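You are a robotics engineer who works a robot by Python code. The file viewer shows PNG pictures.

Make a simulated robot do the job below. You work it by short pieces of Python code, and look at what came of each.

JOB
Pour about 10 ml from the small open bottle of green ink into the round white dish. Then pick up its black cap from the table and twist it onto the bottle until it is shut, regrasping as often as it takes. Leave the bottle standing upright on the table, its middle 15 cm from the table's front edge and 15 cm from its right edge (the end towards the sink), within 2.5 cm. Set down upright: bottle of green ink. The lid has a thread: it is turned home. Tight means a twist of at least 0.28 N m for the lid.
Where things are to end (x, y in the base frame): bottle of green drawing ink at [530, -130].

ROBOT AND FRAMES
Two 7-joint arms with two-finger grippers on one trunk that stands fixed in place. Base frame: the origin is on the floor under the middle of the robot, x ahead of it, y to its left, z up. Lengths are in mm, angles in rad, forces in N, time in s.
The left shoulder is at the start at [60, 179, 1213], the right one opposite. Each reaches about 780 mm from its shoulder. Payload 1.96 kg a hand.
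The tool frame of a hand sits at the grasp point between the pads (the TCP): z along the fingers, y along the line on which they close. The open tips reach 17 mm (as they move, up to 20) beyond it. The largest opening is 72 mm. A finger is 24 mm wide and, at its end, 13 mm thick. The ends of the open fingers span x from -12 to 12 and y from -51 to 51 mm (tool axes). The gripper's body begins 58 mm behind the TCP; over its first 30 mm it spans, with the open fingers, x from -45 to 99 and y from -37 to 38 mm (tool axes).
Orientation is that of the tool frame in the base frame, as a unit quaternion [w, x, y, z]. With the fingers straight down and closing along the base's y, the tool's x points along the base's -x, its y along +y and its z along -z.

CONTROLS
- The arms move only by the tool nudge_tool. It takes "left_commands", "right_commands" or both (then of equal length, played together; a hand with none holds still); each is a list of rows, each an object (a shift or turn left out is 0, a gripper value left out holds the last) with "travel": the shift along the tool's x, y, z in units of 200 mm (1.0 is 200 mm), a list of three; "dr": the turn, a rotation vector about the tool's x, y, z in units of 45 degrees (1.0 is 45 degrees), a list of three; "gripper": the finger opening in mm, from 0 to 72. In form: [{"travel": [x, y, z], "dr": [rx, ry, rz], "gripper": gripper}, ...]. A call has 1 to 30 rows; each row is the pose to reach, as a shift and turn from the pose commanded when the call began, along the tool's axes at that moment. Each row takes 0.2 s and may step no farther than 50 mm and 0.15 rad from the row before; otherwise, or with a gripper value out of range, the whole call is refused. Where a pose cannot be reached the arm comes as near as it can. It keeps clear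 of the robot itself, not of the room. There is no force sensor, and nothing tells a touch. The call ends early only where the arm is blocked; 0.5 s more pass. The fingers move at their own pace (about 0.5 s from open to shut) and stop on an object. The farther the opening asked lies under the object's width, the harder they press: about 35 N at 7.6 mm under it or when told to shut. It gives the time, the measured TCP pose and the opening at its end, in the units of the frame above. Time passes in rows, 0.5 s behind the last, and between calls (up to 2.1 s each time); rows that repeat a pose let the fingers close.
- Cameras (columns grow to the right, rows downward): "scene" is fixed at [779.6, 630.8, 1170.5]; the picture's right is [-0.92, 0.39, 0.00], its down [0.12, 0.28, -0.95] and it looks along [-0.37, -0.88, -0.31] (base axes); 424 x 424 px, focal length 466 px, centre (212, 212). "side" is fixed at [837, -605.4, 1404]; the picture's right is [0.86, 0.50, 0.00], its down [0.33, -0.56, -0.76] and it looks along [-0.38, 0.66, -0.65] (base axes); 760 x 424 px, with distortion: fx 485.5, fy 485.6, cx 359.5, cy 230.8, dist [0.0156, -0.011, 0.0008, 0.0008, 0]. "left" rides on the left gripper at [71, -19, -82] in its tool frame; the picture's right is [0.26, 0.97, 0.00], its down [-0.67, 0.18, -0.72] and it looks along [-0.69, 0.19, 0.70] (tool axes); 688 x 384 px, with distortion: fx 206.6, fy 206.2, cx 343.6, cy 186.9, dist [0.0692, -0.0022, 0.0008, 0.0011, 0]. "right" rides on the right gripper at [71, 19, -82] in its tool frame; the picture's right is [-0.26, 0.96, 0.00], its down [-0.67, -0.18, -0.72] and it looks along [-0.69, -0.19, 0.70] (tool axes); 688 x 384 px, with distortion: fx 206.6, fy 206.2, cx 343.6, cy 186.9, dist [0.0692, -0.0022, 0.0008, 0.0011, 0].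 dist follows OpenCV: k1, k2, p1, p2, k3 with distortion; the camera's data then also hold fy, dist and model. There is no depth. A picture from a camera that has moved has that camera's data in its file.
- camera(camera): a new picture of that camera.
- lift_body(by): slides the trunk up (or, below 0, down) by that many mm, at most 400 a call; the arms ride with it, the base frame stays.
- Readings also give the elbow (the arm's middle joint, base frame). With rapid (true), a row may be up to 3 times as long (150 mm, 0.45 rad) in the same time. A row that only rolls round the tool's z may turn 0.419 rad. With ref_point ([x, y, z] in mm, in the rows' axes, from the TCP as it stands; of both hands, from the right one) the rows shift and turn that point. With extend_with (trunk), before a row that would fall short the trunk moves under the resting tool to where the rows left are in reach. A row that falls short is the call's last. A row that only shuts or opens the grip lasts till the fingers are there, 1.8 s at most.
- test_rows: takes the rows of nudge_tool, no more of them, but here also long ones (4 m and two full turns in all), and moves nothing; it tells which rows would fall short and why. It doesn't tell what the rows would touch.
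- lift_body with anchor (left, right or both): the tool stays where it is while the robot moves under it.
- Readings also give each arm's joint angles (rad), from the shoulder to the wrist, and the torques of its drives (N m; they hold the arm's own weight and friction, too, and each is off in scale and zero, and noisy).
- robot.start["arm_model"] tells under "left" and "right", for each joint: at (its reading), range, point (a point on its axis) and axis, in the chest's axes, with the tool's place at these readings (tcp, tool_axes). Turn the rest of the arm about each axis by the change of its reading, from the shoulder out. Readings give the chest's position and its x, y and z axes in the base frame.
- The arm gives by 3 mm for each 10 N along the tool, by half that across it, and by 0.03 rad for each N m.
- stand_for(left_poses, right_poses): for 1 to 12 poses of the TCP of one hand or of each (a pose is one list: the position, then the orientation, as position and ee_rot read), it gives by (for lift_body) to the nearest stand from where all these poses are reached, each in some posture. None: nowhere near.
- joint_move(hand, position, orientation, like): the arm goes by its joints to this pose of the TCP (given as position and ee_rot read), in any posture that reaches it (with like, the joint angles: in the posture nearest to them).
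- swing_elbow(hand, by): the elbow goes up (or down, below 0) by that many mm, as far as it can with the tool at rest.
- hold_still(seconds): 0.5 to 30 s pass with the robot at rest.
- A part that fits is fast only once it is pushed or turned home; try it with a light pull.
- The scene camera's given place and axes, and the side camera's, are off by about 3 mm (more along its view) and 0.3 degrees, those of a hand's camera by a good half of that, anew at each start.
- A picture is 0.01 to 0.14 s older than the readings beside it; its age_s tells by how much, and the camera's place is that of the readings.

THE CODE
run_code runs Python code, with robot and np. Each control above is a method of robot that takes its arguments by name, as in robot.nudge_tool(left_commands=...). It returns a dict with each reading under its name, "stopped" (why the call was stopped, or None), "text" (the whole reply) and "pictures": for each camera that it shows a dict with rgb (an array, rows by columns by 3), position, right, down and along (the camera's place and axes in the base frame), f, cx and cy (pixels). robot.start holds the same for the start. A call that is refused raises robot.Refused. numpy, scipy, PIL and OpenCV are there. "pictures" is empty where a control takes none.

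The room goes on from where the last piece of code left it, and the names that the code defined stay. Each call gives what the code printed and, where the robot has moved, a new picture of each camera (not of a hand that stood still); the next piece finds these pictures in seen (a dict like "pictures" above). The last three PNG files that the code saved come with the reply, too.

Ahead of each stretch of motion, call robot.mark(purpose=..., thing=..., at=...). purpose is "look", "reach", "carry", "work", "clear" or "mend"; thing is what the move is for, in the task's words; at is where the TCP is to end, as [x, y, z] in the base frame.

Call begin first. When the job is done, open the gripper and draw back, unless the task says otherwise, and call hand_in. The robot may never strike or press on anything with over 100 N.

Request:
begin()

```text
The code runs in /workdir/runs/start0.
time: 0.0
left_position: [483.2, 152.0, 1093.2]
left_ee_rot: [-0.001, 0.0, 1.0, 0.001]
left_grip_width: 72.0
left_joint angles: [-0.084, 0.452, -0.021, 1.756, 0.012, 0.934, 0.058]
left_joint torques: [-0.16, -11.46, 0.06, -5.72, -0.02, 0.0, -0.01]
left_elbow: [207.9, 165.9, 1439.8]
right_position: [496.6, -288.3, 1036.1]
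right_ee_rot: [-0.001, 0.0, 1.0, 0.001]
right_grip_width: 72.0
right_joint angles: [0.19, 0.648, -0.072, 1.648, 0.058, 0.848, -0.284]
right_joint torques: [0.42, -19.13, -0.31, -6.96, 0.04, 0.21, -0.03]
right_elbow: [244.7, -217.5, 1409.6]
trunk travel left (down, up): [-758.0, 232.0]
chest position: [2.9, -0.9, 1211.8]
chest axes: [[1.0, -0.0002, -0.0022], [0.0002, 1.0, 0.0004], [0.0022, -0.0004, 1.0]]
at 0 s; pictures: scene, right, left, side
```

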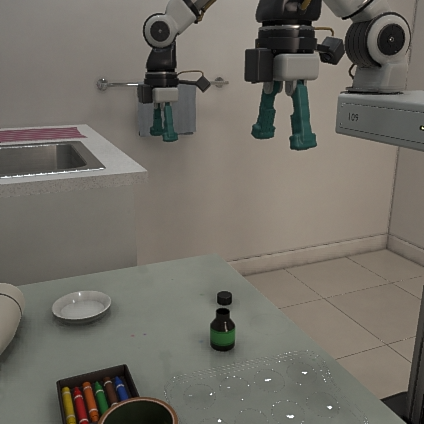

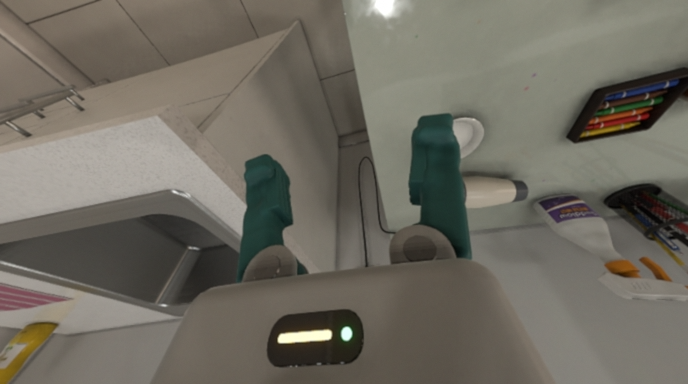

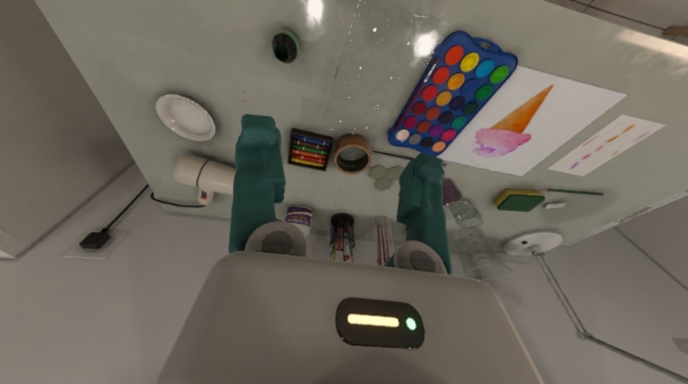

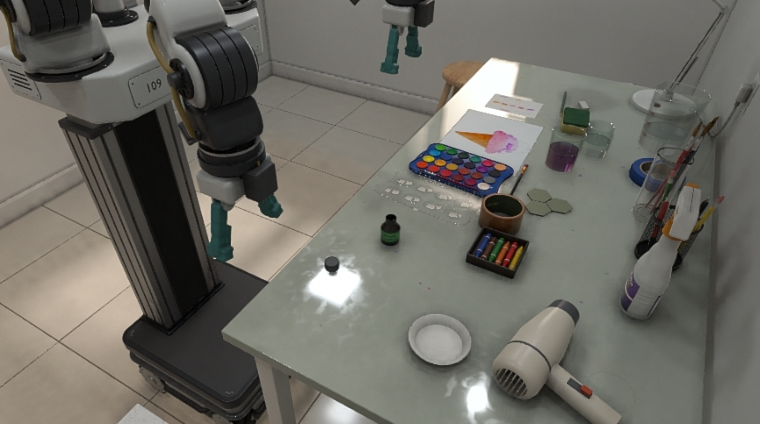

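```python
import cv2, json
from PIL import Image
S=robot.start
print(S.keys())
P=S['pictures']
for k,p in P.items():
    print(k,{a:(np.round(b,4).tolist() if not isinstance(b,str) else b) for a,b in p.items() if a!='rgb' and b is not None})
print(S['arm_model'])
def crop(p,x0,y0,x1,y1,s,name):
    im=p['rgb'][y0:y1,x0:x1]
    im=cv2.resize(im,None,fx=s,fy=s,interpolation=cv2.INTER_CUBIC)
    Image.fromarray(im).save(name)
crop(P['scene'],190,275,260,365,10,'a.png')
crop(P['side'],310,200,420,290,9,'b.png')
crop(P['left'],140,0,330,150,5,'c.png')
```

```text
dict_keys(['stopped', 'text', 'time', 'left_position', 'left_ee_rot', 'left_grip_width', 'left_joint angles', 'left_joint torques', 'left_elbow', 'right_position', 'right_ee_rot', 'right_grip_width', 'right_joint angles', 'right_joint torques', 'right_elbow', 'trunk travel left (down, up)', 'chest position', 'chest axes', 'pictures', 'arm_model'])
scene {'position': [779.6, 630.8, 1170.5], 'right': [-0.9208, 0.3901, 0.0], 'down': [0.12, 0.2832, -0.9515], 'along': [-0.3712, -0.8761, -0.3076], 'f': 466.2, 'cx': 212.0, 'cy': 212.0, 'age_s': 0.033}
right {'position': [425.1, -269.2, 1119.2], 'right': [0.2613, 0.9653, -0.0], 'down': [0.6743, -0.1826, 0.7156], 'along': [0.6907, -0.187, -0.6986], 'f': 206.6, 'cx': 343.6, 'cy': 186.9, 'fy': 206.2, 'dist': [0.0692, -0.0022, 0.0008, 0.0011, 0.0], 'model': 'radial', 'age_s': 0.033}
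left {'position': [413.0, 130.3, 1176.0], 'right': [-0.2618, 0.9651, 0.0004], 'down': [0.6756, 0.183, 0.7142], 'along': [0.6892, 0.1872, -0.7], 'f': 206.6, 'cx': 343.6, 'cy': 186.9, 'fy': 206.2, 'dist': [0.0692, -0.0022, 0.0008, 0.0011, 0.0], 'model': 'radial', 'age_s': 0.025}
side {'position': [837.0, -605.4, 1404.0], 'right': [0.8647, 0.5023, 0.0], 'down': [0.327, -0.5629, -0.759], 'along': [-0.3813, 0.6563, -0.651], 'f': 485.5, 'cx': 359.5, 'cy': 230.8, 'fy': 485.6, 'dist': [0.0156, -0.011, 0.0008, 0.0008, 0.0], 'model': 'radial', 'age_s': 0.035}
{'left': {'at': [-0.08395, 0.45169, -0.02147, 1.75545, 0.01152, 0.9334, 0.05742], 'range': [[-2.25147, 2.25147], [-0.31416, 2.70526], [-2.56563, 2.56563], [0.03491, 2.56563], [-2.86234, 2.86234], [-2.00713, 0.95993], [-3.00197, 3.00197]], 'point': [[57.5, 179.0, -99.5], [57.3, 179.0, 0.5], [92.3, 176.1, 73.4], [205.2, 167.4, 228.6], [306.2, 161.1, 197.1], [477.5, 151.2, 71.0], [477.7, 151.2, 1.0]], 'axis': [[-0.0022, 0.0004, 1.0], [0.0838, 0.9965, -0.0002], [-0.4329, 0.0362, -0.9007], [0.0644, 0.9979, 0.0092], [-0.8044, 0.0465, 0.5923], [0.0576, 0.9983, -0.0002], [-0.0035, 0.0004, 1.0]], 'slides': [False, False, False, False, False, False, False], 'tcp': [478.1, 151.2, -117.0], 'tool_axes': [[-1.0, 0.0002, -0.0035], [0.0002, 1.0, -0.0004], [0.0035, -0.0004, -1.0]]}, 'right': {'at': [0.18989, 0.64664, -0.07156, 1.64777, 0.05794, 0.84806, -0.28519], 'range': [[-2.25147, 2.25147], [-0.31416, 2.70526], [-2.56563, 2.56563], [0.03491, 2.56563], [-2.86234, 2.86234], [-2.00713, 0.95993], [-3.00197, 3.00197]], 'point': [[57.5, -178.1, -99.4], [57.3, -178.1, 0.6], [105.1, -187.3, 65.3], [243.1, -216.3, 195.7], [337.8, -242.0, 155.6], [491.5, -287.0, 15.3], [491.8, -287.0, -54.6]], 'axis': [[0.0022, -0.0004, -1.0], [0.1888, 0.982, 0.0001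], [0.59, -0.1134, 0.7994], [0.2444, 0.9687, -0.0429], [0.722, -0.2113, -0.6589], [0.2815, 0.9596, 0.0007], [0.0035, -0.0003, -1.0]], 'slides': [False, False, False, False, False, False, False], 'tcp': [492.2, -287.1, -172.6], 'tool_axes': [[-1.0, 0.0002, -0.0035], [0.0002, 1.0, -0.0003], [0.0035, -0.0003, -1.0]]}}
at 0 s; pictures: a.png, b.png, c.png
```

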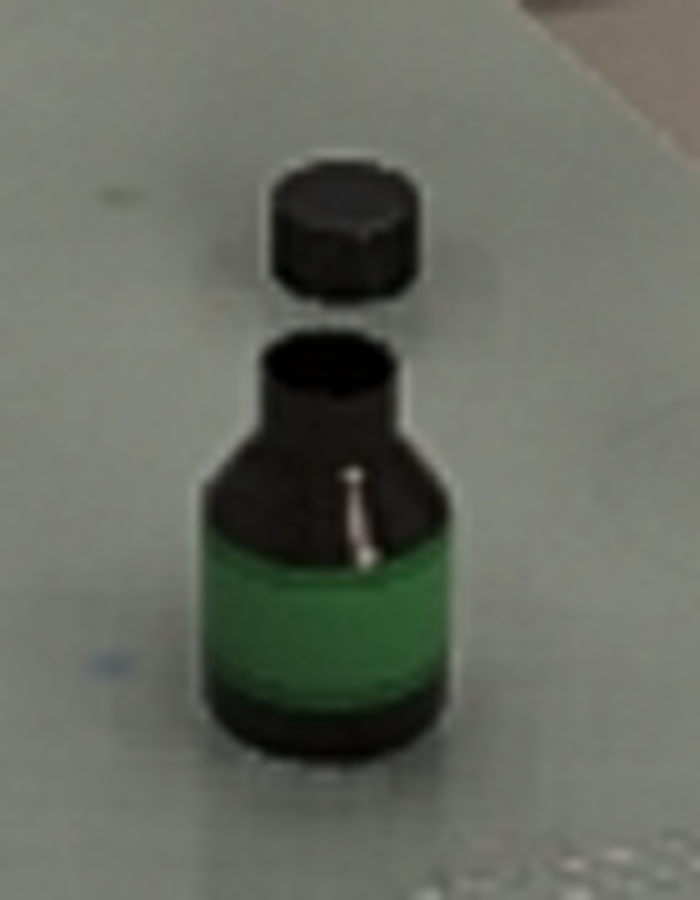

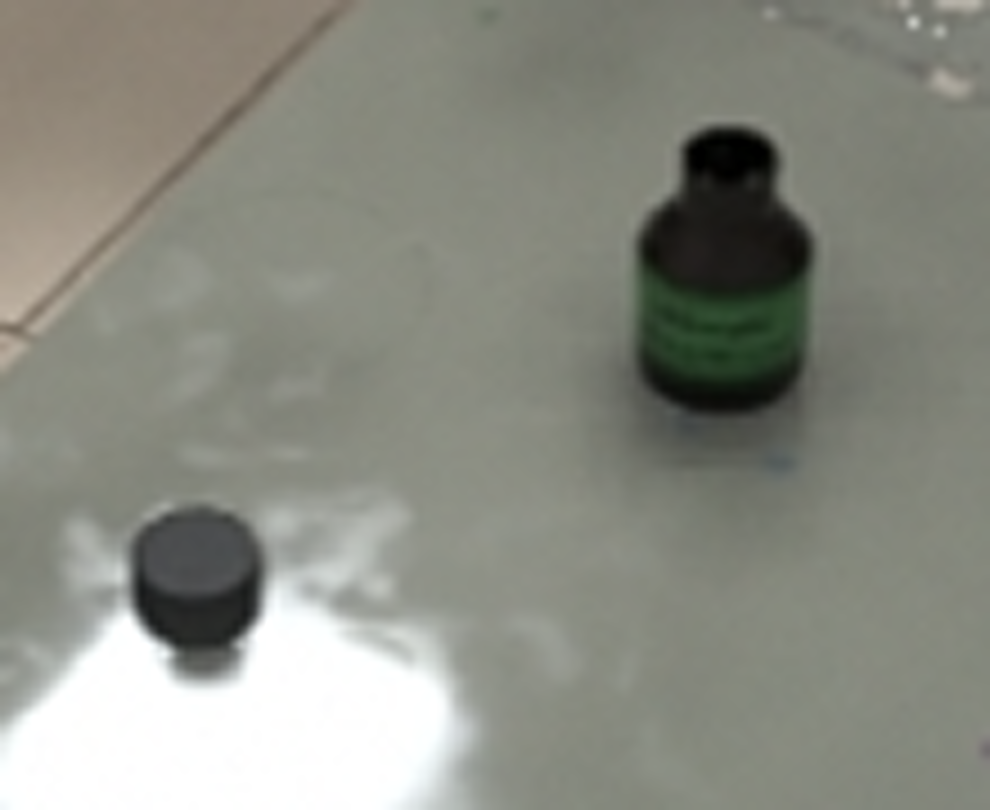

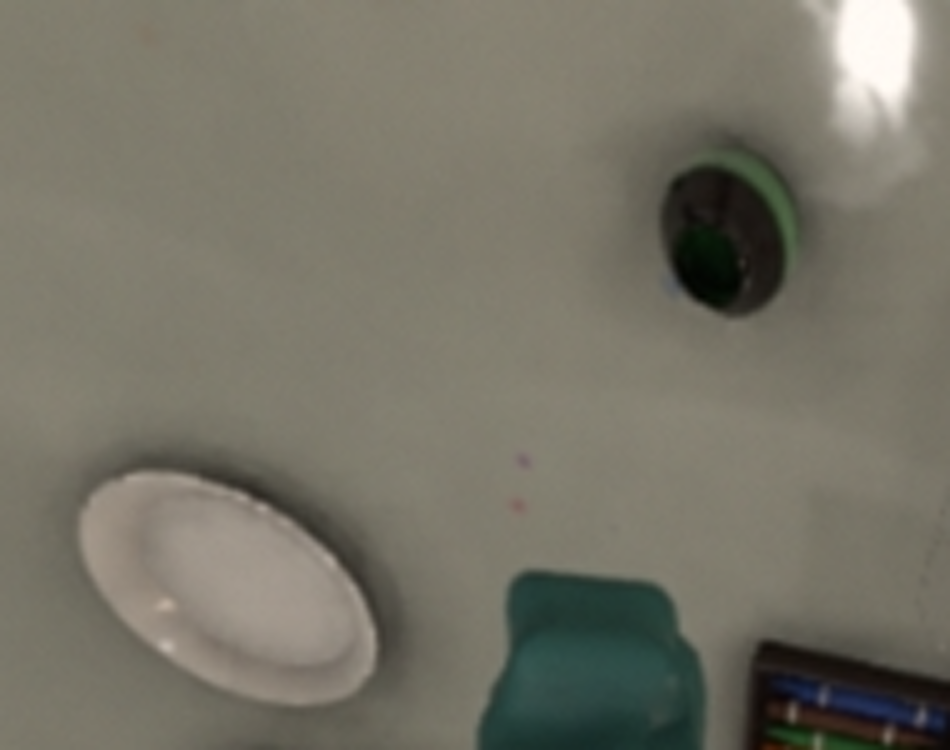

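```python
from scipy.spatial.transform import Rotation as Rot
from scipy.optimize import least_squares
np.set_printoptions(suppress=True,precision=2,linewidth=160)
def Kd(p):
    K=np.array([[p['f'],0,p['cx']],[0,p.get('fy',p['f']) or p['f'],p['cy']],[0,0,1.]])
    d=np.array(p.get('dist') if p.get('dist') is not None else [0]*5,float)
    return K,d
def Rc(p): return np.array([p['right'],p['down'],p['along']],float)
def ray(p,u,v):
    K,d=Kd(p)
    x,y=cv2.undistortPointsIter(np.array([[[u,v]]],float),K,d,None,None,(3,100,1e-9))[0,0]
    r=Rc(p).T@np.array([x,y,1.]); return np.array(p['position'],float),r/np.linalg.norm(r)
def proj(p,X):
    X=np.atleast_2d(np.array(X,float)); K,d=Kd(p)
    c=(X-np.array(p['position']))@Rc(p).T
    return cv2.projectPoints(c,np.zeros(3),np.zeros(3),K,d)[0][:,0]
def tri(obs):
    A=np.zeros((3,3));b=np.zeros(3);rs=[]
    for p,u,v in obs:
        o,r=ray(p,u,v);M=np.eye(3)-np.outer(r,r);A+=M;b+=M@o;rs.append((o,M))
    X=np.linalg.solve(A,b)
    return X,np.array([np.linalg.norm(M@(X-o)) for o,M in rs])
def onz(p,u,v,z):
    o,r=ray(p,u,v);return o+r*(z-o[2])/r[2]
sc,sd,lf,rt=P['scene'],P['side'],P['left'],P['right']
print('mouth',tri([(sc,190+33.0,275+36.2),(sd,310+730/9,200+155/9),(lf,140+708/5,267/5)]))
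print('mouth',tri([(sc,190+33.0,275+36.2),(sd,310+730/9,200+155/9)]))
print('captop',tri([(sc,190+34.5,275+19.6),(sd,310+197/9,200+551/9)]))
print('dish',tri([(sc,81.5,305),(sd,440,338),(lf,186,117)]))
crop(sc,40,280,125,335,10,'a.png')
crop(sd,395,300,485,380,10,'b.png')
crop(sd,200,150,560,424,3,'c.png')
```

```text
mouth (array([521.06,  62.12, 809.5 ]), array([1.39, 1.51, 1.63]))
mouth (array([520.58,  60.46, 809.45]), array([0.85, 0.85]))
captop (array([461.3 , -63.12, 765.  ]), array([0.57, 0.57]))
dish (array([ 706.25, -125.48,  764.78]), array([0.76, 1.2 , 1.66]))
at 0 s; pictures: a.png, b.png, c.png
```

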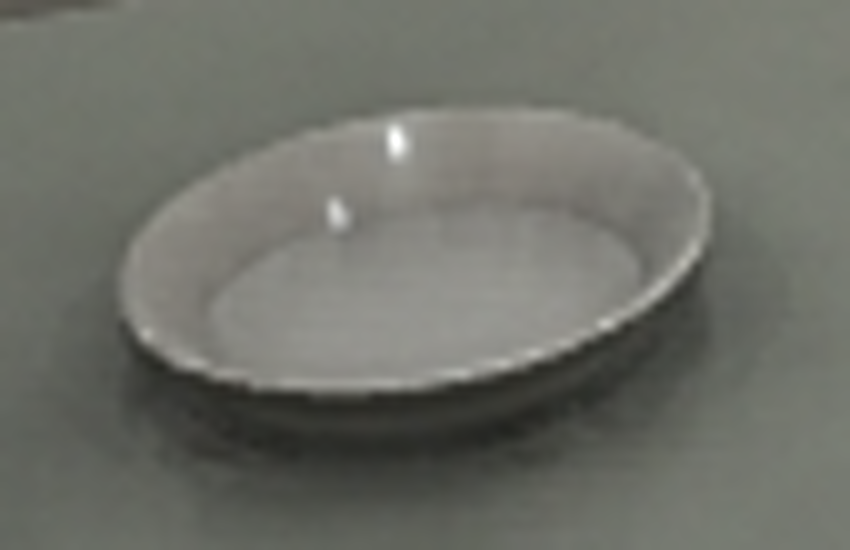

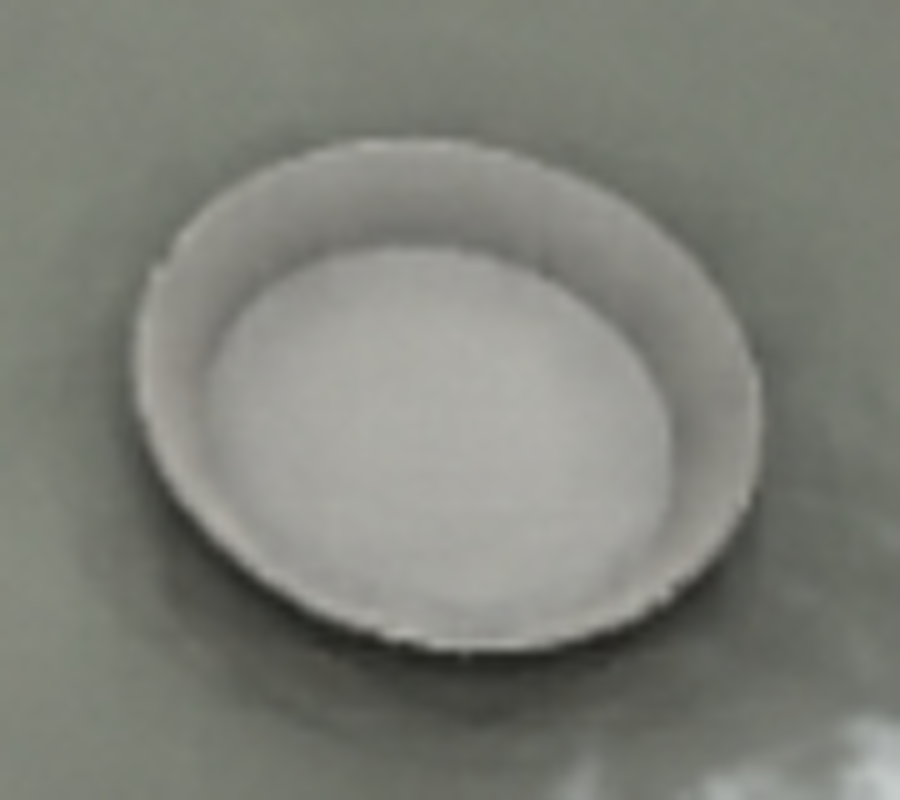

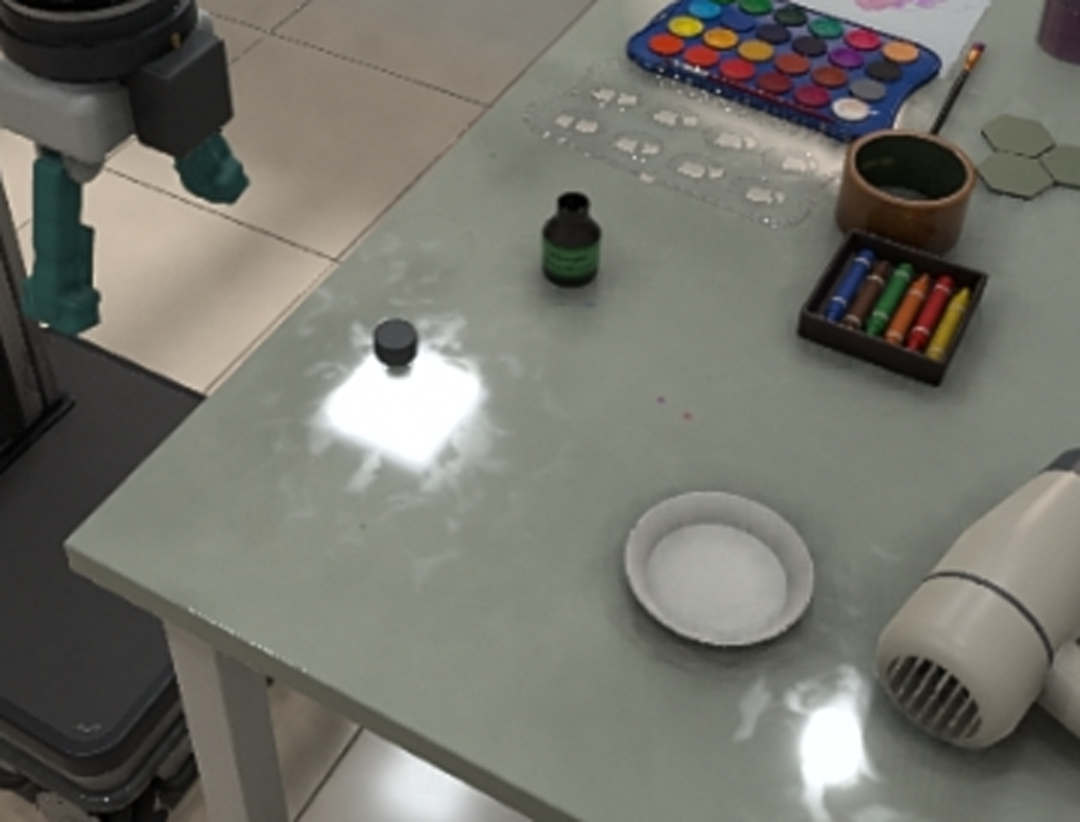

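```python
print('dot purple',tri([(sd,200+661/3,150+399/3),(lf,140+523/5,461/5)]))
print('dot red',tri([(sd,200+686.5/3,150+415/3),(lf,140+517/5,505/5)]))
print('blue',tri([(sd,310+780/9,200+461/9),(sc,190+11.2,275+66.4),(lf,140+673/5,287/5)]))
print('green',tri([(sd,200+362/3,150+526/3),(sc,190+11.8,275+19.6)]))
print('corner',tri([(sd,200+66/3,150+544/3),(sc,216,254)]))
for z in (748,750): print(onz(sd,200+66/3,150+544/3,z),onz(sd,200+490/3,150+105/3,z),onz(sd,200+590/3,150+800/3,z))
def circ(c,r,n=90):
    t=np.linspace(0,2*np.pi,n);return np.c_[c[0]+r*np.cos(t),c[1]+r*np.sin(t),np.full(n,c[2])]
def overlay(p,curves,x0,y0,x1,y1,s,name=None,gain=1.0):
    im=np.clip(255*(p['rgb'][y0:y1,x0:x1]/255.)**(1/gain),0,255).astype(np.uint8)
    im=cv2.resize(im,None,fx=s,fy=s,interpolation=cv2.INTER_CUBIC).copy()
    for c in curves:
        uv=(proj(p,c)-[x0,y0])*s
        if len(uv)==1: cv2.circle(im,tuple(int(a) for a in uv[0]),3,(255,0,0),-1)
        else: cv2.polylines(im,[np.round(uv*16).astype(np.int32)],False,(255,60,60),1,cv2.LINE_AA,4)
    if name: Image.fromarray(im).save(name)
    return im
bx,by=520.6,60.5
C=[circ([bx,by,750],17.5),circ([bx,by,786],17.5),circ([bx,by,798],9.5),circ([bx,by,809.5],9.5),circ([461.3,-63.1,765],12.5),circ([461.3,-63.1,750],12.5),circ([706,-125.5,765],49),circ([706,-125.5,751],37)]
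overlay(sc,C,190,275,260,365,10,'a.png',1.5)
overlay(sd,C,310,200,420,290,9,'b.png',1.5)
overlay(sd,C,395,300,485,380,10,'c.png');
```

```text
dot purple (array([625.1 , -15.09, 748.66]), array([1.32, 1.32]))
dot red (array([644.02, -18.99, 748.37]), array([1.46, 1.46]))
blue (array([548.05,  39.52, 749.92]), array([1.56, 1.41, 1.87]))
green (array([ 482.73, -159.84,  711.93]), array([17.19, 17.19]))
corner (array([ 382.89, -281.72,  746.9 ]), array([0.05, 0.05]))
[ 383.6  -282.25  748.  ] [378.1  202.26 748.  ] [ 704.05 -270.77  748.  ]
[ 384.98 -283.23  750.  ] [379.5  199.79 750.  ] [ 704.46 -271.79  750.  ]
at 0 s; pictures: a.png, b.png, c.png
```

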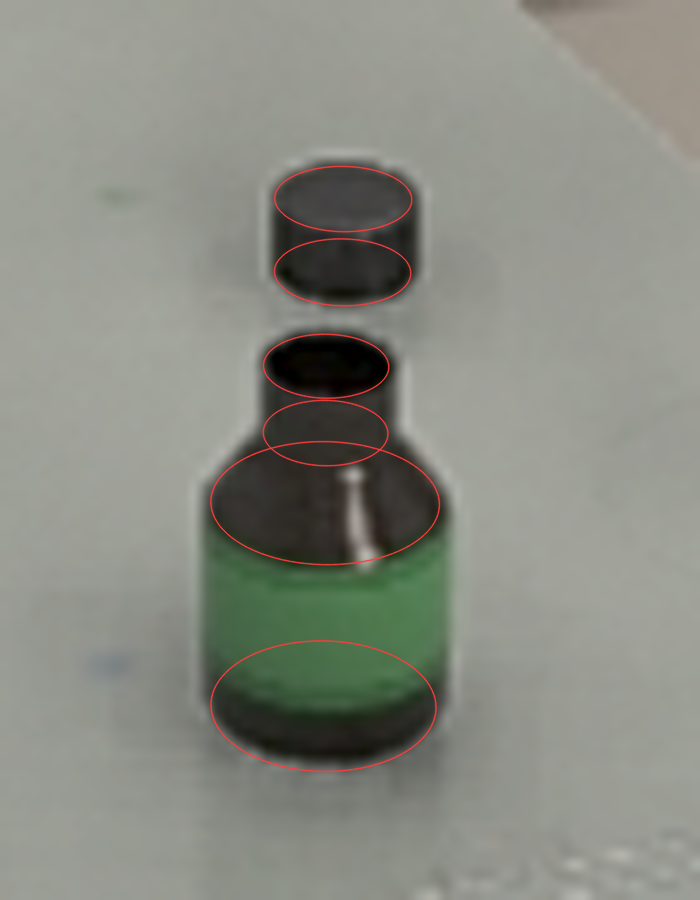

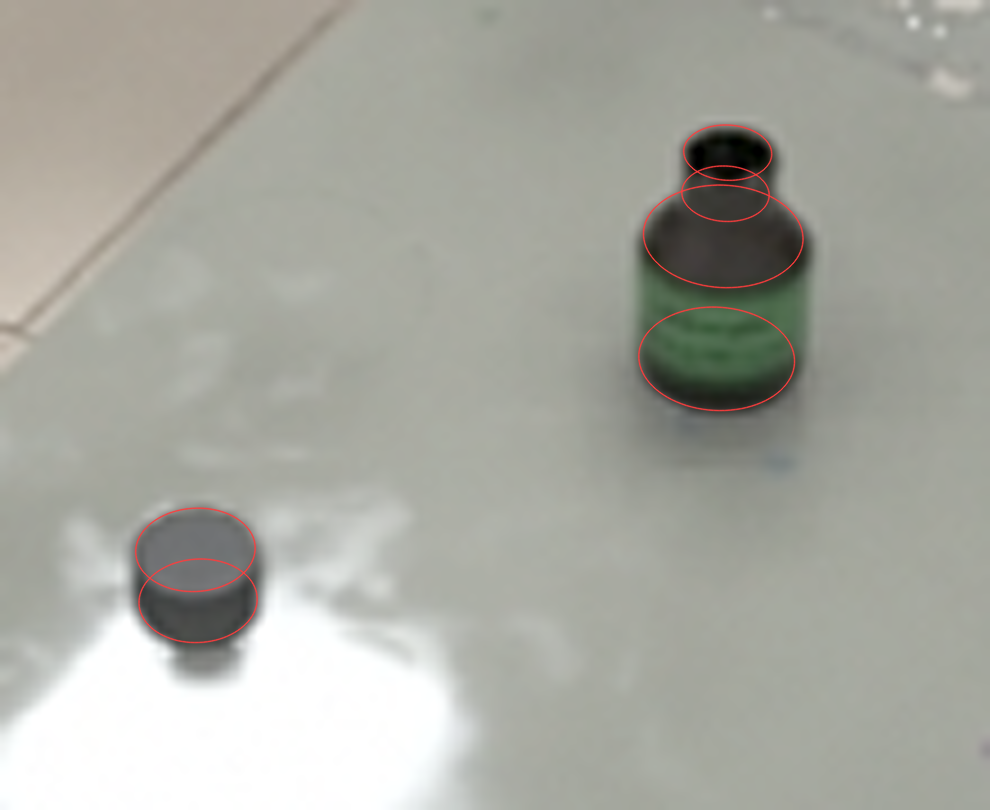

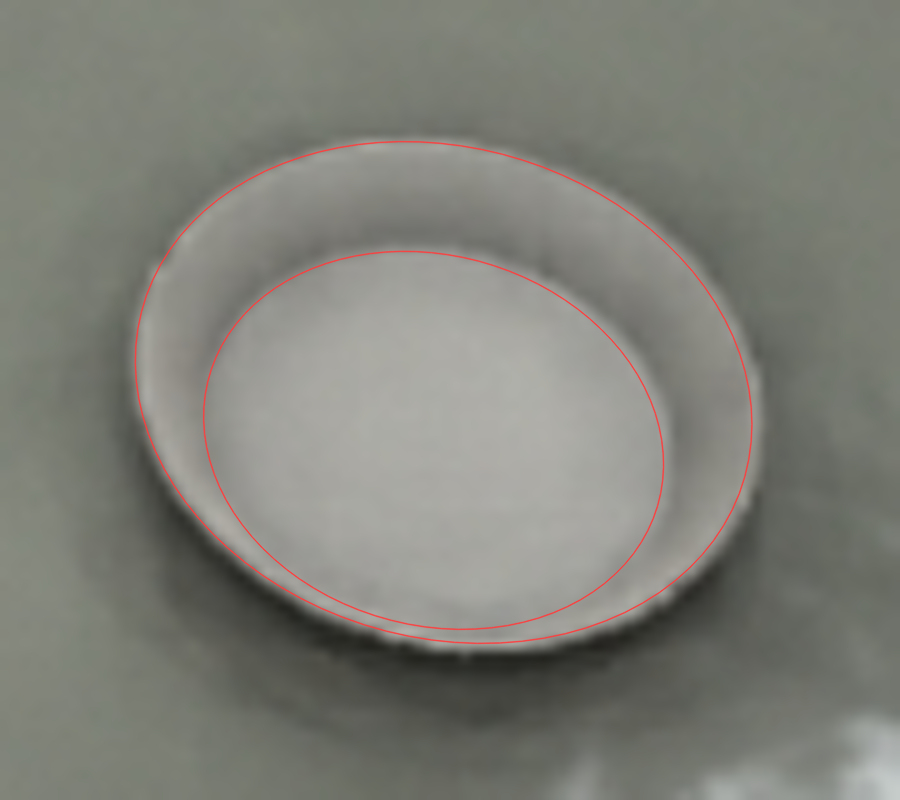

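```python
def q2R(q): return Rot.from_quat([q[1],q[2],q[3],q[0]]).as_matrix()
def R2q(R):
    q=Rot.from_matrix(R).as_quat();return [float(q[3]),float(q[0]),float(q[1]),float(q[2])]
def boxlines(lo,hi):
    c=lambda i,j,k:[(lo,hi)[i][0],(lo,hi)[j][1],(lo,hi)[k][2]]
    return [np.array(l,float) for l in ([c(0,0,0),c(1,0,0),c(1,1,0),c(0,1,0),c(0,0,0)],[c(0,0,1),c(1,0,1),c(1,1,1),c(0,1,1),c(0,0,1)],[c(0,0,0),c(0,0,1)],[c(1,0,0),c(1,0,1)],[c(0,1,0),c(0,1,1)],[c(1,1,0),c(1,1,1)])]
def tolines(ls,p,R): return [l@R.T+p for l in ls]
pl,Rl=np.array(S['left_position']),q2R(S['left_ee_rot'])
pr,Rr=np.array(S['right_position']),q2R(S['right_ee_rot'])
L=boxlines([-45,-37,-88],[99,38,-58])+boxlines([-12,-51,0],[12,51,17])
overlay(sc,tolines(L,pl,Rl),230,0,380,160,6,'a.png',1.8)
overlay(sc,tolines(L,pr,Rr),120,0,240,150,7,'b.png',1.8)
overlay(sd,tolines(L,pr,Rr),150,60,310,270,5,'c.png',1.8);
```

```text
at 0 s; pictures: a.png, b.png, c.png
```

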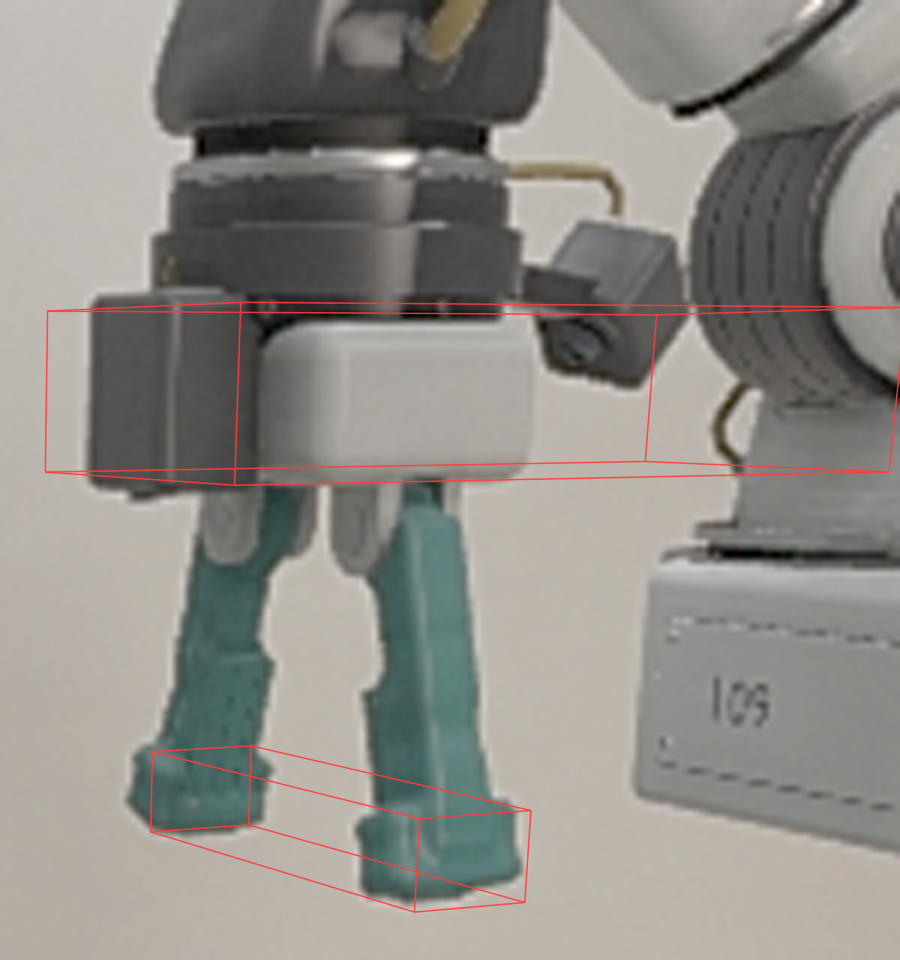

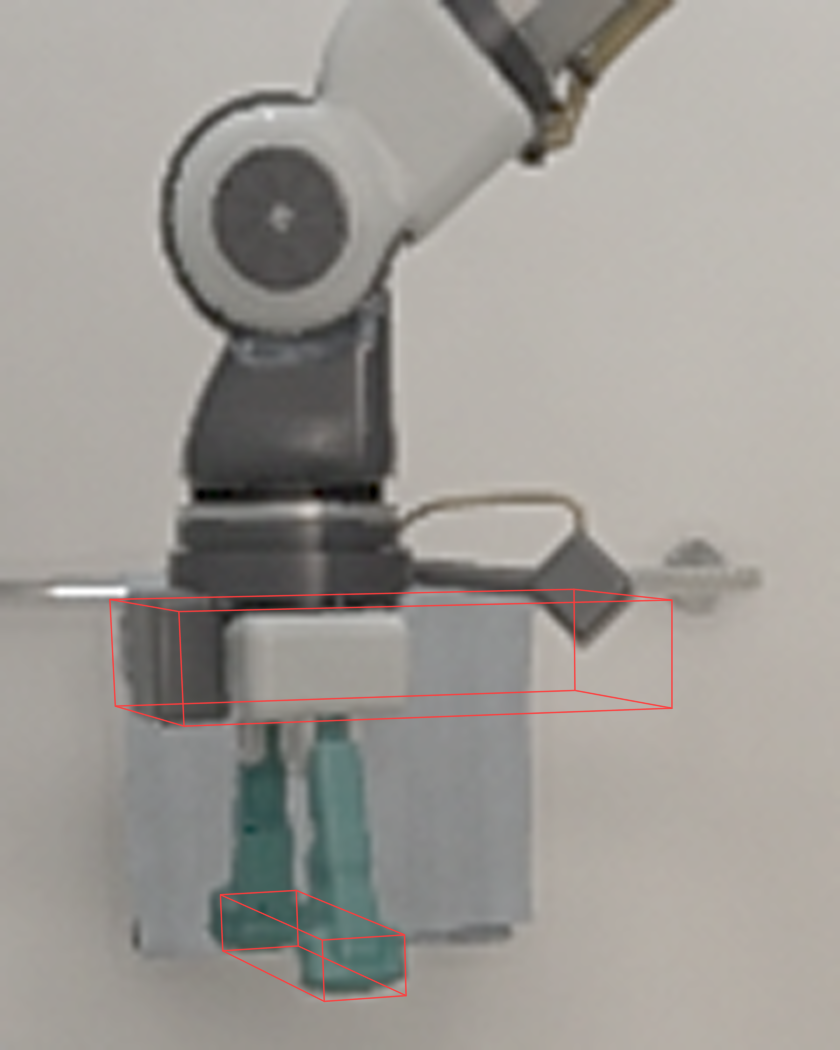

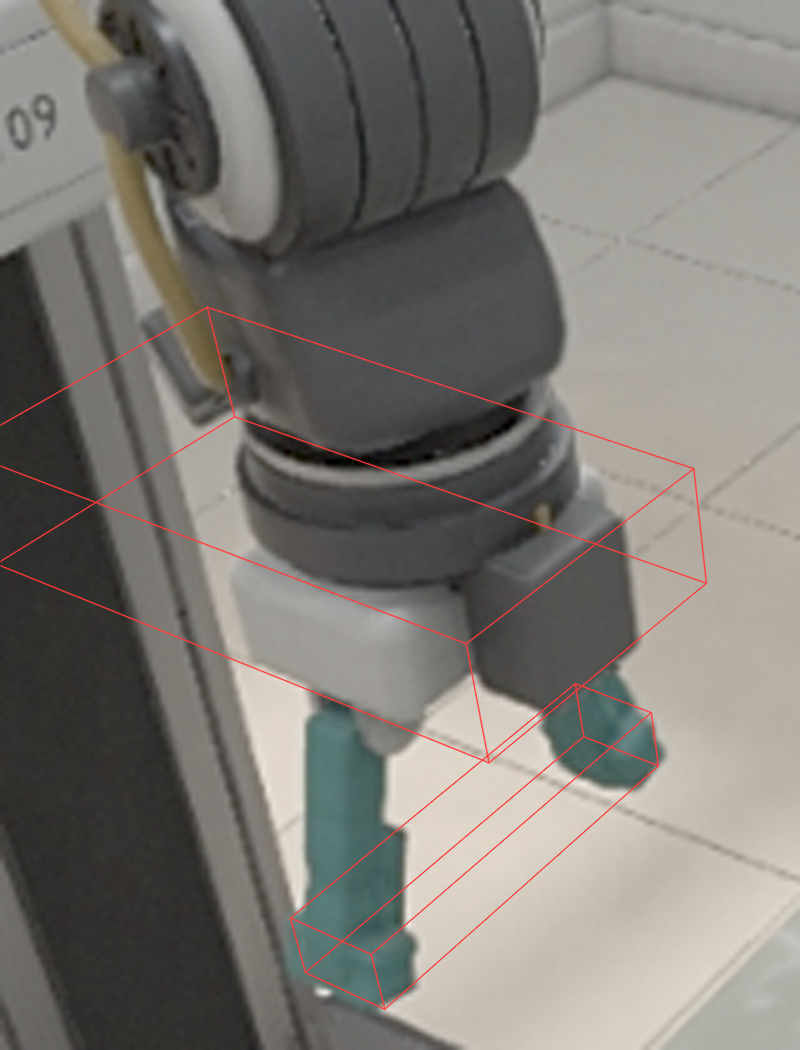

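```python
AM=S['arm_model']; CH0=np.array(S['chest position']); CA=np.array(S['chest axes']).T
def fk(hand,q,dz=0,full=False):
    m=AM[hand]; R=np.eye(3); t=np.zeros(3); pts=[];axs=[]
    for i in range(7):
        a=np.array(m['axis'][i]);a=a/np.linalg.norm(a);p=np.array(m['point'][i])
        pts.append(R@p+t);axs.append(R@a)
        Ri=Rot.from_rotvec(a*(q[i]-m['at'][i])).as_matrix()
        t=R@(p-Ri@p)+t; R=R@Ri
    o=CH0+[0,0,dz]
    P_=CA@(R@np.array(m['tcp'])+t)+o; RR=CA@R@np.array(m['tool_axes']).T
    if full: return P_,RR,np.array(pts)@CA.T+o,np.array(axs)@CA.T
    return P_,RR
def ik(hand,p,R,q0,dz=0,w=0.5,marg=0.05):
    rg=np.array(AM[hand]['range']);lo=rg[:,0]+marg;hi=rg[:,1]-marg
    q0=np.clip(q0,lo+1e-4,hi-1e-4)
    def f(q):
        P_,RR=fk(hand,q,dz)
        return np.r_[P_-p,200*Rot.from_matrix(RR@R.T).as_rotvec(),w*(q-q0)]
    def J(q):
        P_,RR,pts,axs=fk(hand,q,dz,True)
        return np.vstack([np.cross(axs,P_-pts).T,200*axs.T,w*np.eye(7)])
    r=least_squares(f,q0,J,bounds=(lo,hi),max_nfev=60)
    return r.x,np.linalg.norm(r.fun[:6])
def Rside(head,pitch):
    h=np.radians(head);a=np.radians(pitch)
    z=np.array([np.cos(h)*np.cos(a),np.sin(h)*np.cos(a),-np.sin(a)])
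    x=np.array([np.cos(h)*np.sin(a),np.sin(h)*np.sin(a),np.cos(a)])
    return np.c_[x,np.cross(z,x),z]
def Rdown(camaz): return Rside(camaz,90)
print(fk('left',S['left_joint angles'])[0],fk('right',S['right_joint angles'])[0])
rng=np.random.default_rng(0)
def sols(hand,p,R,dz,n=12):
    rg=np.array(AM[hand]['range']);out=[]
    for i in range(n):
        q0=np.array(AM[hand]['at']);q0[[2,4,5,6]]=rng.uniform(rg[[2,4,5,6],0],rg[[2,4,5,6],1])*[0.4,1,1,1]
        q,e=ik(hand,np.array(p,float),R,q0,dz)
        if e<1: out.append(q)
    return out
for dz in (-100,-200):
  for hand,heads in (('left',(-20,-45,-70)),('right',(30,55,80))):
    for h in heads:
        s=sols(hand,[521,61,782],Rside(h,15),dz,8)
        print(dz,hand,h)
        for q in s[:4]: print('    ',q,fk(hand,q,dz,True)[2][3])
```

```text
[ 480.41  149.98 1093.53] [ 494.3  -288.21 1037.34]
-100 left -20
     [-0.41  1.34 -0.19  1.85 -0.03 -1.36 -2.95] [ 311.11   76.41 1139.76]
     [ 0.82  1.8   0.81  1.85  2.47  0.91 -0.98] [ 253.6   349.6  1027.08]
     [-0.67  1.43 -0.41  1.85  0.13 -1.35 -2.71] [ 281.25   19.59 1120.08]
     [-1.56  2.23 -1.    1.85 -2.47  0.91  1.46] [ 90.78 -23.6  932.19]
-100 left -45
     [ 0.49  1.45  0.44  1.71  2.    0.91 -0.19] [ 306.33  294.21 1114.9 ]
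     [ 0.49  1.44  0.43  1.71  2.01  0.91 -0.18] [ 306.51  293.82 1115.1 ]
     [-0.16  1.36 -0.18  1.71 -0.7  -1.36 -2.95] [ 328.9   141.84 1135.53]
     [ 0.49  1.44  0.43  1.71  2.01  0.91 -0.18] [ 306.51  293.82 1115.1 ]
-100 left -70
     [0.52 1.52 0.47 1.4  1.2  0.91 0.37] [ 302.9  300.1 1095.6]
     [0.52 1.52 0.47 1.4  1.2  0.91 0.37] [ 302.9   300.1  1095.59]
     [0.52 1.52 0.47 1.4  1.2  0.91 0.37] [ 302.9   300.11 1095.58]
     [0.52 1.52 0.47 1.4  1.2  0.91 0.37] [ 302.9   300.11 1095.58]
-100 right 30
     [ 0.44  1.79  0.86  1.69  2.58  0.91 -0.94] [ 304.73 -266.01 1030.6 ]
     [ 0.13  1.52  0.56  1.69 -0.39 -1.08  2.59] [ 331.4  -194.69 1097.05]
     [-0.24  1.37  0.21  1.69 -0.19 -1.18  2.95] [ 321.75 -106.98 1133.1 ]
     [-0.84  1.42 -0.37  1.69  0.15 -1.19 -2.77] [ 250.77   15.05 1121.17]
-100 right 55
     [-0.75  1.51 -0.53  1.56 -0.34 -1.4  -2.6 ] [ 270.62   -7.07 1097.65]
     [ 0.42  1.64  0.72  1.56 -1.23 -0.62  2.85] [ 313.74 -267.26 1068.01]
     [ 0.4   1.62  0.7   1.56  1.92  0.65 -0.28] [ 315.86 -263.   1072.12]
     [-0.32  1.38 -0.07  1.56 -0.71 -1.2  -2.95] [ 318.92  -96.59 1129.84]
-100 right 80
     [ 0.64  2.11  1.31  1.23 -0.36  0.62  1.25] [ 261.52 -288.34  965.44]
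     [0.19 1.56 0.45 1.23 1.27 0.91 0.46] [ 328.51 -214.04 1083.74]
     [0.43 1.75 0.84 1.23 0.69 0.68 0.67] [ 308.12 -265.87 1041.38]
-200 left -20
     [-1.76  2.41 -1.18  2.12 -2.74  0.91  2.02] [ 59.89   4.5  802.72]
     [ 0.91  1.57  0.97  2.12  2.74  0.91 -1.13] [248.17 373.85 991.71]
     [-0.42  0.97 -0.22  2.12 -0.1  -1.27 -2.95] [ 284.1    85.9  1136.42]
     [-0.42  0.97 -0.22  2.12 -0.1  -1.27 -2.95] [ 284.1    85.9  1136.42]
-200 left -45
     [-0.07  0.99 -0.1   1.98 -0.82 -1.25 -2.95] [ 304.19  165.59 1132.12]
     [-0.12  0.99 -0.16  1.98 -0.8  -1.28 -2.92] [ 303.89  153.38 1130.82]
     [ 0.82  1.3   0.78  1.98  2.01  0.61 -0.33] [ 259.44  356.7  1061.99]
     [ 0.64  1.15  0.6   1.98 -1.08 -0.79  2.95] [ 279.17  316.5  1095.7 ]
-200 left -70
     [ 0.98  1.59  1.04  1.68 -2.81 -0.52 -2.18] [234.83 385.63 989.81]
     [ 0.48  1.15  0.4   1.68 -1.77 -0.97 -2.74] [ 295.93  286.27 1094.69]
     [-0.06  1.1  -0.22  1.68 -1.32 -1.4  -2.72] [ 316.01  171.03 1104.83]
     [ 0.98  1.59  1.04  1.68 -2.81 -0.52 -2.18] [234.83 385.63 989.81]
-200 right 30
     [-0.67  1.01 -0.21  1.96 -0.02 -1.12 -2.95] [ 258.08  -31.89 1127.32]
     [ 0.56  1.61  1.03  1.96 -0.31 -0.9   1.99] [ 303.37 -297.87  984.59]
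     [ 0.39  1.37  0.85  1.96 -0.28 -0.98  2.29] [ 318.66 -258.36 1042.62]
     [ 0.05  1.11  0.5   1.96 -0.19 -1.06  2.71] [ 315.43 -174.21 1106.35]
-200 right 55
     [-0.23  1.03  0.02  1.84 -0.79 -1.09 -2.95] [ 302.41 -121.59 1122.09]
     [ 0.47  1.32  0.78  1.83 -1.03 -0.59  2.83] [ 309.33 -278.93 1056.65]
     [-0.23  1.03  0.02  1.84 -0.79 -1.09 -2.95] [ 302.41 -121.6  1122.09]
     [ 0.34  1.21  0.64  1.83 -0.99 -0.72  2.95] [ 314.1  -247.84 1081.63]
-200 right 80
     [-0.96  1.72 -1.16  1.53 -0.29 -1.85 -2.1 ] [237.49  20.55 959.29]
     [ 0.73  1.86  1.29  1.52  2.81 -0.5  -1.67] [ 272.69 -325.4   925.95]
     [-0.3   1.16 -0.21  1.53 -1.26 -1.32 -2.62] [ 310.97 -107.47 1089.89]
     [ 0.11  1.18  0.32  1.53 -1.65 -0.99 -2.66] [ 321.72 -197.42 1085.  ]
at 0 s; pictures: none, as the robot has not moved
```

```python
for dz in (0,-50,-100,-150,-200,-250):
  for hand,pos,az in (('left',[530,-130,820],60),('left',[522,-124,820],60),('right',[530,-130,820],-90),('left',[461,-63,773],90)):
        s=sols(hand,pos,Rdown(az),dz,8)
        print(dz,hand,pos,len(s))
        s.sort(key=lambda q:-fk(hand,q,dz,True)[2][3][2])
        for q in s[:2]: print('    ',q,fk(hand,q,dz,True)[2][3])
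```

```text
0 left [530, -130, 820] 0
0 left [522, -124, 820] 4
     [-0.47  1.84  0.84  0.25  2.23 -1.14  1.72] [ 274.68   39.25 1118.61]
     [-0.67  1.83 -0.72  0.24 -2.36 -1.13  1.54] [ 273.63   37.79 1118.39]
0 right [530, -130, 820] 8
     [-0.2   1.31 -0.14  1.25  0.24  0.6  -1.61] [ 325.64 -130.92 1247.76]
     [-0.23  1.32 -0.19  1.24 -2.81 -0.61  1.48] [ 324.25 -122.94 1246.38]
0 left [461, -63, 773] 8
     [-0.58  1.46 -0.06  1.12  0.12  0.56 -1.1 ] [ 288.64   30.3  1207.65]
     [-0.59  1.46 -0.07  1.12  0.13  0.56 -1.1 ] [ 288.03   29.36 1207.57]
-50 left [530, -130, 820] 5
     [-0.73  1.62 -0.59  0.49 -2.47 -1.12  1.48] [ 272.61   13.37 1119.87]
     [-0.76  1.64 -0.71  0.49 -2.35 -1.14  1.46] [ 270.12   10.9  1117.25]
-50 left [522, -124, 820] 4
     [-0.68  1.49 -0.28  0.68 -2.81 -1.    1.52] [ 277.33   14.51 1150.33]
     [-0.68  1.49 -0.28  0.68 -2.81 -1.    1.52] [ 277.33   14.51 1150.33]
-50 right [530, -130, 820] 8
     [ 0.07  1.17  0.24  1.36  2.77 -0.65  1.9 ] [ 321.66 -188.45 1236.89]
     [ 0.09  1.17  0.27  1.36 -0.41  0.66 -1.22] [ 321.74 -192.41 1236.01]
-50 left [461, -63, 773] 8
     [-0.48  1.29  0.08  1.28 -0.15  0.58 -0.94] [ 296.76   50.48 1204.71]
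     [-0.87  1.36 -0.48  1.28 -2.35 -0.68  1.67] [ 247.45  -17.62 1188.21]
-100 left [530, -130, 820] 2
     [-0.69  1.39 -0.29  0.7  -2.81 -1.08  1.52] [ 276.1    13.19 1127.76]
     [-0.8   1.44 -0.61  0.7  -2.46 -1.13  1.42] [ 263.8    -2.35 1118.23]
-100 left [522, -124, 820] 2
     [-0.72  1.33 -0.33  0.83 -2.76 -1.02  1.48] [ 270.05    7.77 1143.88]
     [-0.73  1.34 -0.34  0.83 -2.75 -1.02  1.48] [ 269.58    7.15 1143.61]
-100 right [530, -130, 820] 8
     [-0.21  1.01 -0.14  1.45  0.19  0.7  -1.59] [ 302.86 -132.81 1226.3 ]
     [ 0.    1.01  0.15  1.45 -0.2   0.7  -1.34] [ 307.22 -174.9  1226.19]
-100 left [461, -63, 773] 8
     [-0.72  1.15 -0.24  1.4   0.38  0.64 -1.26] [ 261.73   13.85 1192.59]
     [-0.75  1.16 -0.3   1.4  -2.69 -0.65  1.83] [ 257.07    7.4  1190.66]
-150 left [530, -130, 820] 2
     [-0.74  1.27 -0.4   0.8  -2.72 -1.13  1.48] [ 265.86    6.95 1111.84]
     [-0.18  1.52  1.22  0.8   1.86 -1.36  1.98] [ 320.4    98.43 1064.52]
-150 left [522, -124, 820] 7
     [-0.72  1.2  -0.31  0.91 -2.81 -1.07  1.49] [ 264.68   11.56 1129.31]
     [-0.75  1.21 -0.37  0.91 -2.75 -1.08  1.47] [ 261.52    7.05 1127.51]
-150 right [530, -130, 820] 8
     [ 0.01  0.88  0.16  1.5  -0.18  0.78 -1.36] [ 290.38 -176.21 1207.27]
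     [ 0.07  0.89  0.24  1.5  -0.26  0.79 -1.3 ] [ 291.29 -186.77 1205.62]
-150 left [461, -63, 773] 7
     [-0.73  1.01 -0.26  1.48  0.34  0.7  -1.24] [ 249.35   20.94 1178.73]
     [-0.31  1.02  0.32  1.48  2.72 -0.72  2.38] [ 292.27   93.35 1176.33]
-200 left [530, -130, 820] 4
     [-0.72  1.15 -0.34  0.83 -2.81 -1.2   1.51] [ 262.78   14.64 1091.55]
     [-0.79  1.18 -0.49  0.83 -2.66 -1.22  1.45] [ 256.38    4.95 1086.94]
-200 left [522, -124, 820] 3
     [-0.37  1.12  0.45  0.94  2.7  -1.17  1.8 ] [ 293.88   71.79 1102.49]
     [-0.93  1.21 -0.78  0.94 -2.37 -1.24  1.33] [ 236.45  -15.75 1085.78]
-200 right [530, -130, 820] 8
     [-0.26  0.77 -0.21  1.51  0.19  0.88 -1.59] [ 267.42 -131.85 1182.13]
     [-0.29  0.78 -0.26  1.51  0.24  0.88 -1.62] [ 266.8  -126.02 1181.16]
-200 left [461, -63, 773] 6
     [-0.48  0.86  0.09  1.52 -0.1   0.77 -0.97] [ 260.21   71.66 1162.97]
     [-0.76  0.88 -0.3   1.52 -2.81 -0.79  1.9 ] [ 232.88   27.22 1158.76]
-250 left [530, -130, 820] 4
     [-0.42  1.08  0.39  0.81  2.78 -1.3   1.76] [ 286.57   63.18 1060.24]
     [-0.22  1.24  1.    0.81  2.21 -1.43  1.93] [ 309.1    93.4  1032.47]
-250 left [522, -124, 820] 6
     [-0.75  1.02 -0.37  0.92 -2.81 -1.25  1.49] [ 249.27   18.62 1075.69]
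     [-0.75  1.02 -0.37  0.92 -2.81 -1.25  1.49] [ 249.27   18.62 1075.68]
-250 right [530, -130, 820] 4
     [ 0.21  0.71  0.43  1.5   2.81 -1.01  1.88] [ 257.84 -205.91 1147.26]
     [ 0.21  0.71  0.43  1.5   2.81 -1.01  1.88] [ 257.84 -205.91 1147.26]
-250 left [461, -63, 773] 7
     [-0.54  0.74  0.01  1.54 -0.01  0.86 -1.02] [ 238.44   72.05 1138.4 ]
     [-0.38  0.75  0.22  1.54 -0.2   0.87 -0.9 ] [ 251.8    94.25 1136.35]
at 0 s; pictures: none, as the robot has not moved
```

```python
for uv in [(525,112),(560,80),(600,60),(640,180),(770,225),(810,210),(560,150)]:
    print('palette',onz(sd,200+uv[0]/3,150+uv[1]/3,752))
for uv in [(800,330),(940,382),(985,275),(855,232)]: print('crayons',onz(sd,200+uv[0]/3,150+uv[1]/3,750 if uv[1]>300 else 772))
print('dryer',onz(sd,200+880/3,150+660/3,790))
def Rz(d): return Rot.from_euler('z',d,degrees=True).as_matrix()
for dz in (-150,-170,-200):
    q0=np.array([0.2,1.1,0.5,1.96,-0.1,-1.1,2.6])
    for name,p,R in (('pick',[513.5,63.5,782],Rside(-18,15)),('dish0',[700,-105,815],Rside(-22,15)),('dish',[712,-85,808],Rside(-22,15)@Rz(85)),('goal',[523.5,-125.5,782],Rside(-35,15))):
        q,e=ik('left',np.array(p,float),R,q0,dz);q0=q
        print(dz,name,q,round(e,1),fk('left',q,dz,True)[2][3])
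crop(sd,360,150,500,240,7,'a.png')
crop(sc,150,335,350,424,5,'b.png')
```

```text
palette [408.74 202.77 752.  ]
palette [411.78 254.67 752.  ]
palette [426.39 296.   752.  ]
palette [521.31 170.56 752.  ]
palette [621.33 170.05 752.  ]
palette [639.55 199.7  752.  ]
palette [454.51 173.4  752.  ]
crayons [676.37  83.04 750.  ]
crayons [767.61  82.75 750.  ]
crayons [766.87 168.67 772.  ]
crayons [679.88 168.   772.  ]
dryer [ 801.36 -157.19  790.  ]
-150 pick [ 0.28  1.23  0.42  2.03 -0.31 -1.25  2.73] 0.0 [ 318.84  238.42 1121.66]
-150 dish0 [-0.18  1.52  0.52  0.91 -0.04 -0.53  2.63] 0.0 [ 324.13  113.61 1046.79]
-150 dish [-0.43  1.49 -0.1   0.85  0.02 -0.5   1.74] 0.0 [ 308.7    68.02 1048.63]
-150 goal [-0.03  1.36  0.57  1.7  -0.26 -1.    2.62] 0.0 [ 329.46  150.72 1090.7 ]
-170 pick [ 0.3   1.16  0.44  2.08 -0.29 -1.23  2.72] 0.0 [ 313.29  240.8  1120.21]
-170 dish0 [-0.16  1.45  0.52  0.97 -0.   -0.53  2.6 ] 0.0 [ 325.51  117.6  1045.01]
-170 dish [-0.44  1.42 -0.1   0.92  0.02 -0.51  1.75] 0.0 [ 308.38   66.67 1048.84]
-170 goal [-0.04  1.28  0.57  1.75 -0.22 -0.99  2.63] 0.0 [ 326.52  150.01 1090.64]
-200 pick [ 0.33  1.06  0.48  2.15 -0.25 -1.19  2.72] 0.0 [ 302.38  243.27 1117.91]
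-200 dish0 [-0.14  1.36  0.52  1.06  0.06 -0.52  2.57] 0.0 [ 325.06  122.3  1040.38]
-200 dish [-0.44  1.32 -0.1   1.01  0.01 -0.5   1.76] 0.0 [ 306.15   66.67 1046.08]
-200 goal [-0.04  1.18  0.57  1.82 -0.17 -0.97  2.64] 0.0 [ 319.67  149.92 1089.33]
at 0 s; pictures: a.png, b.png
```

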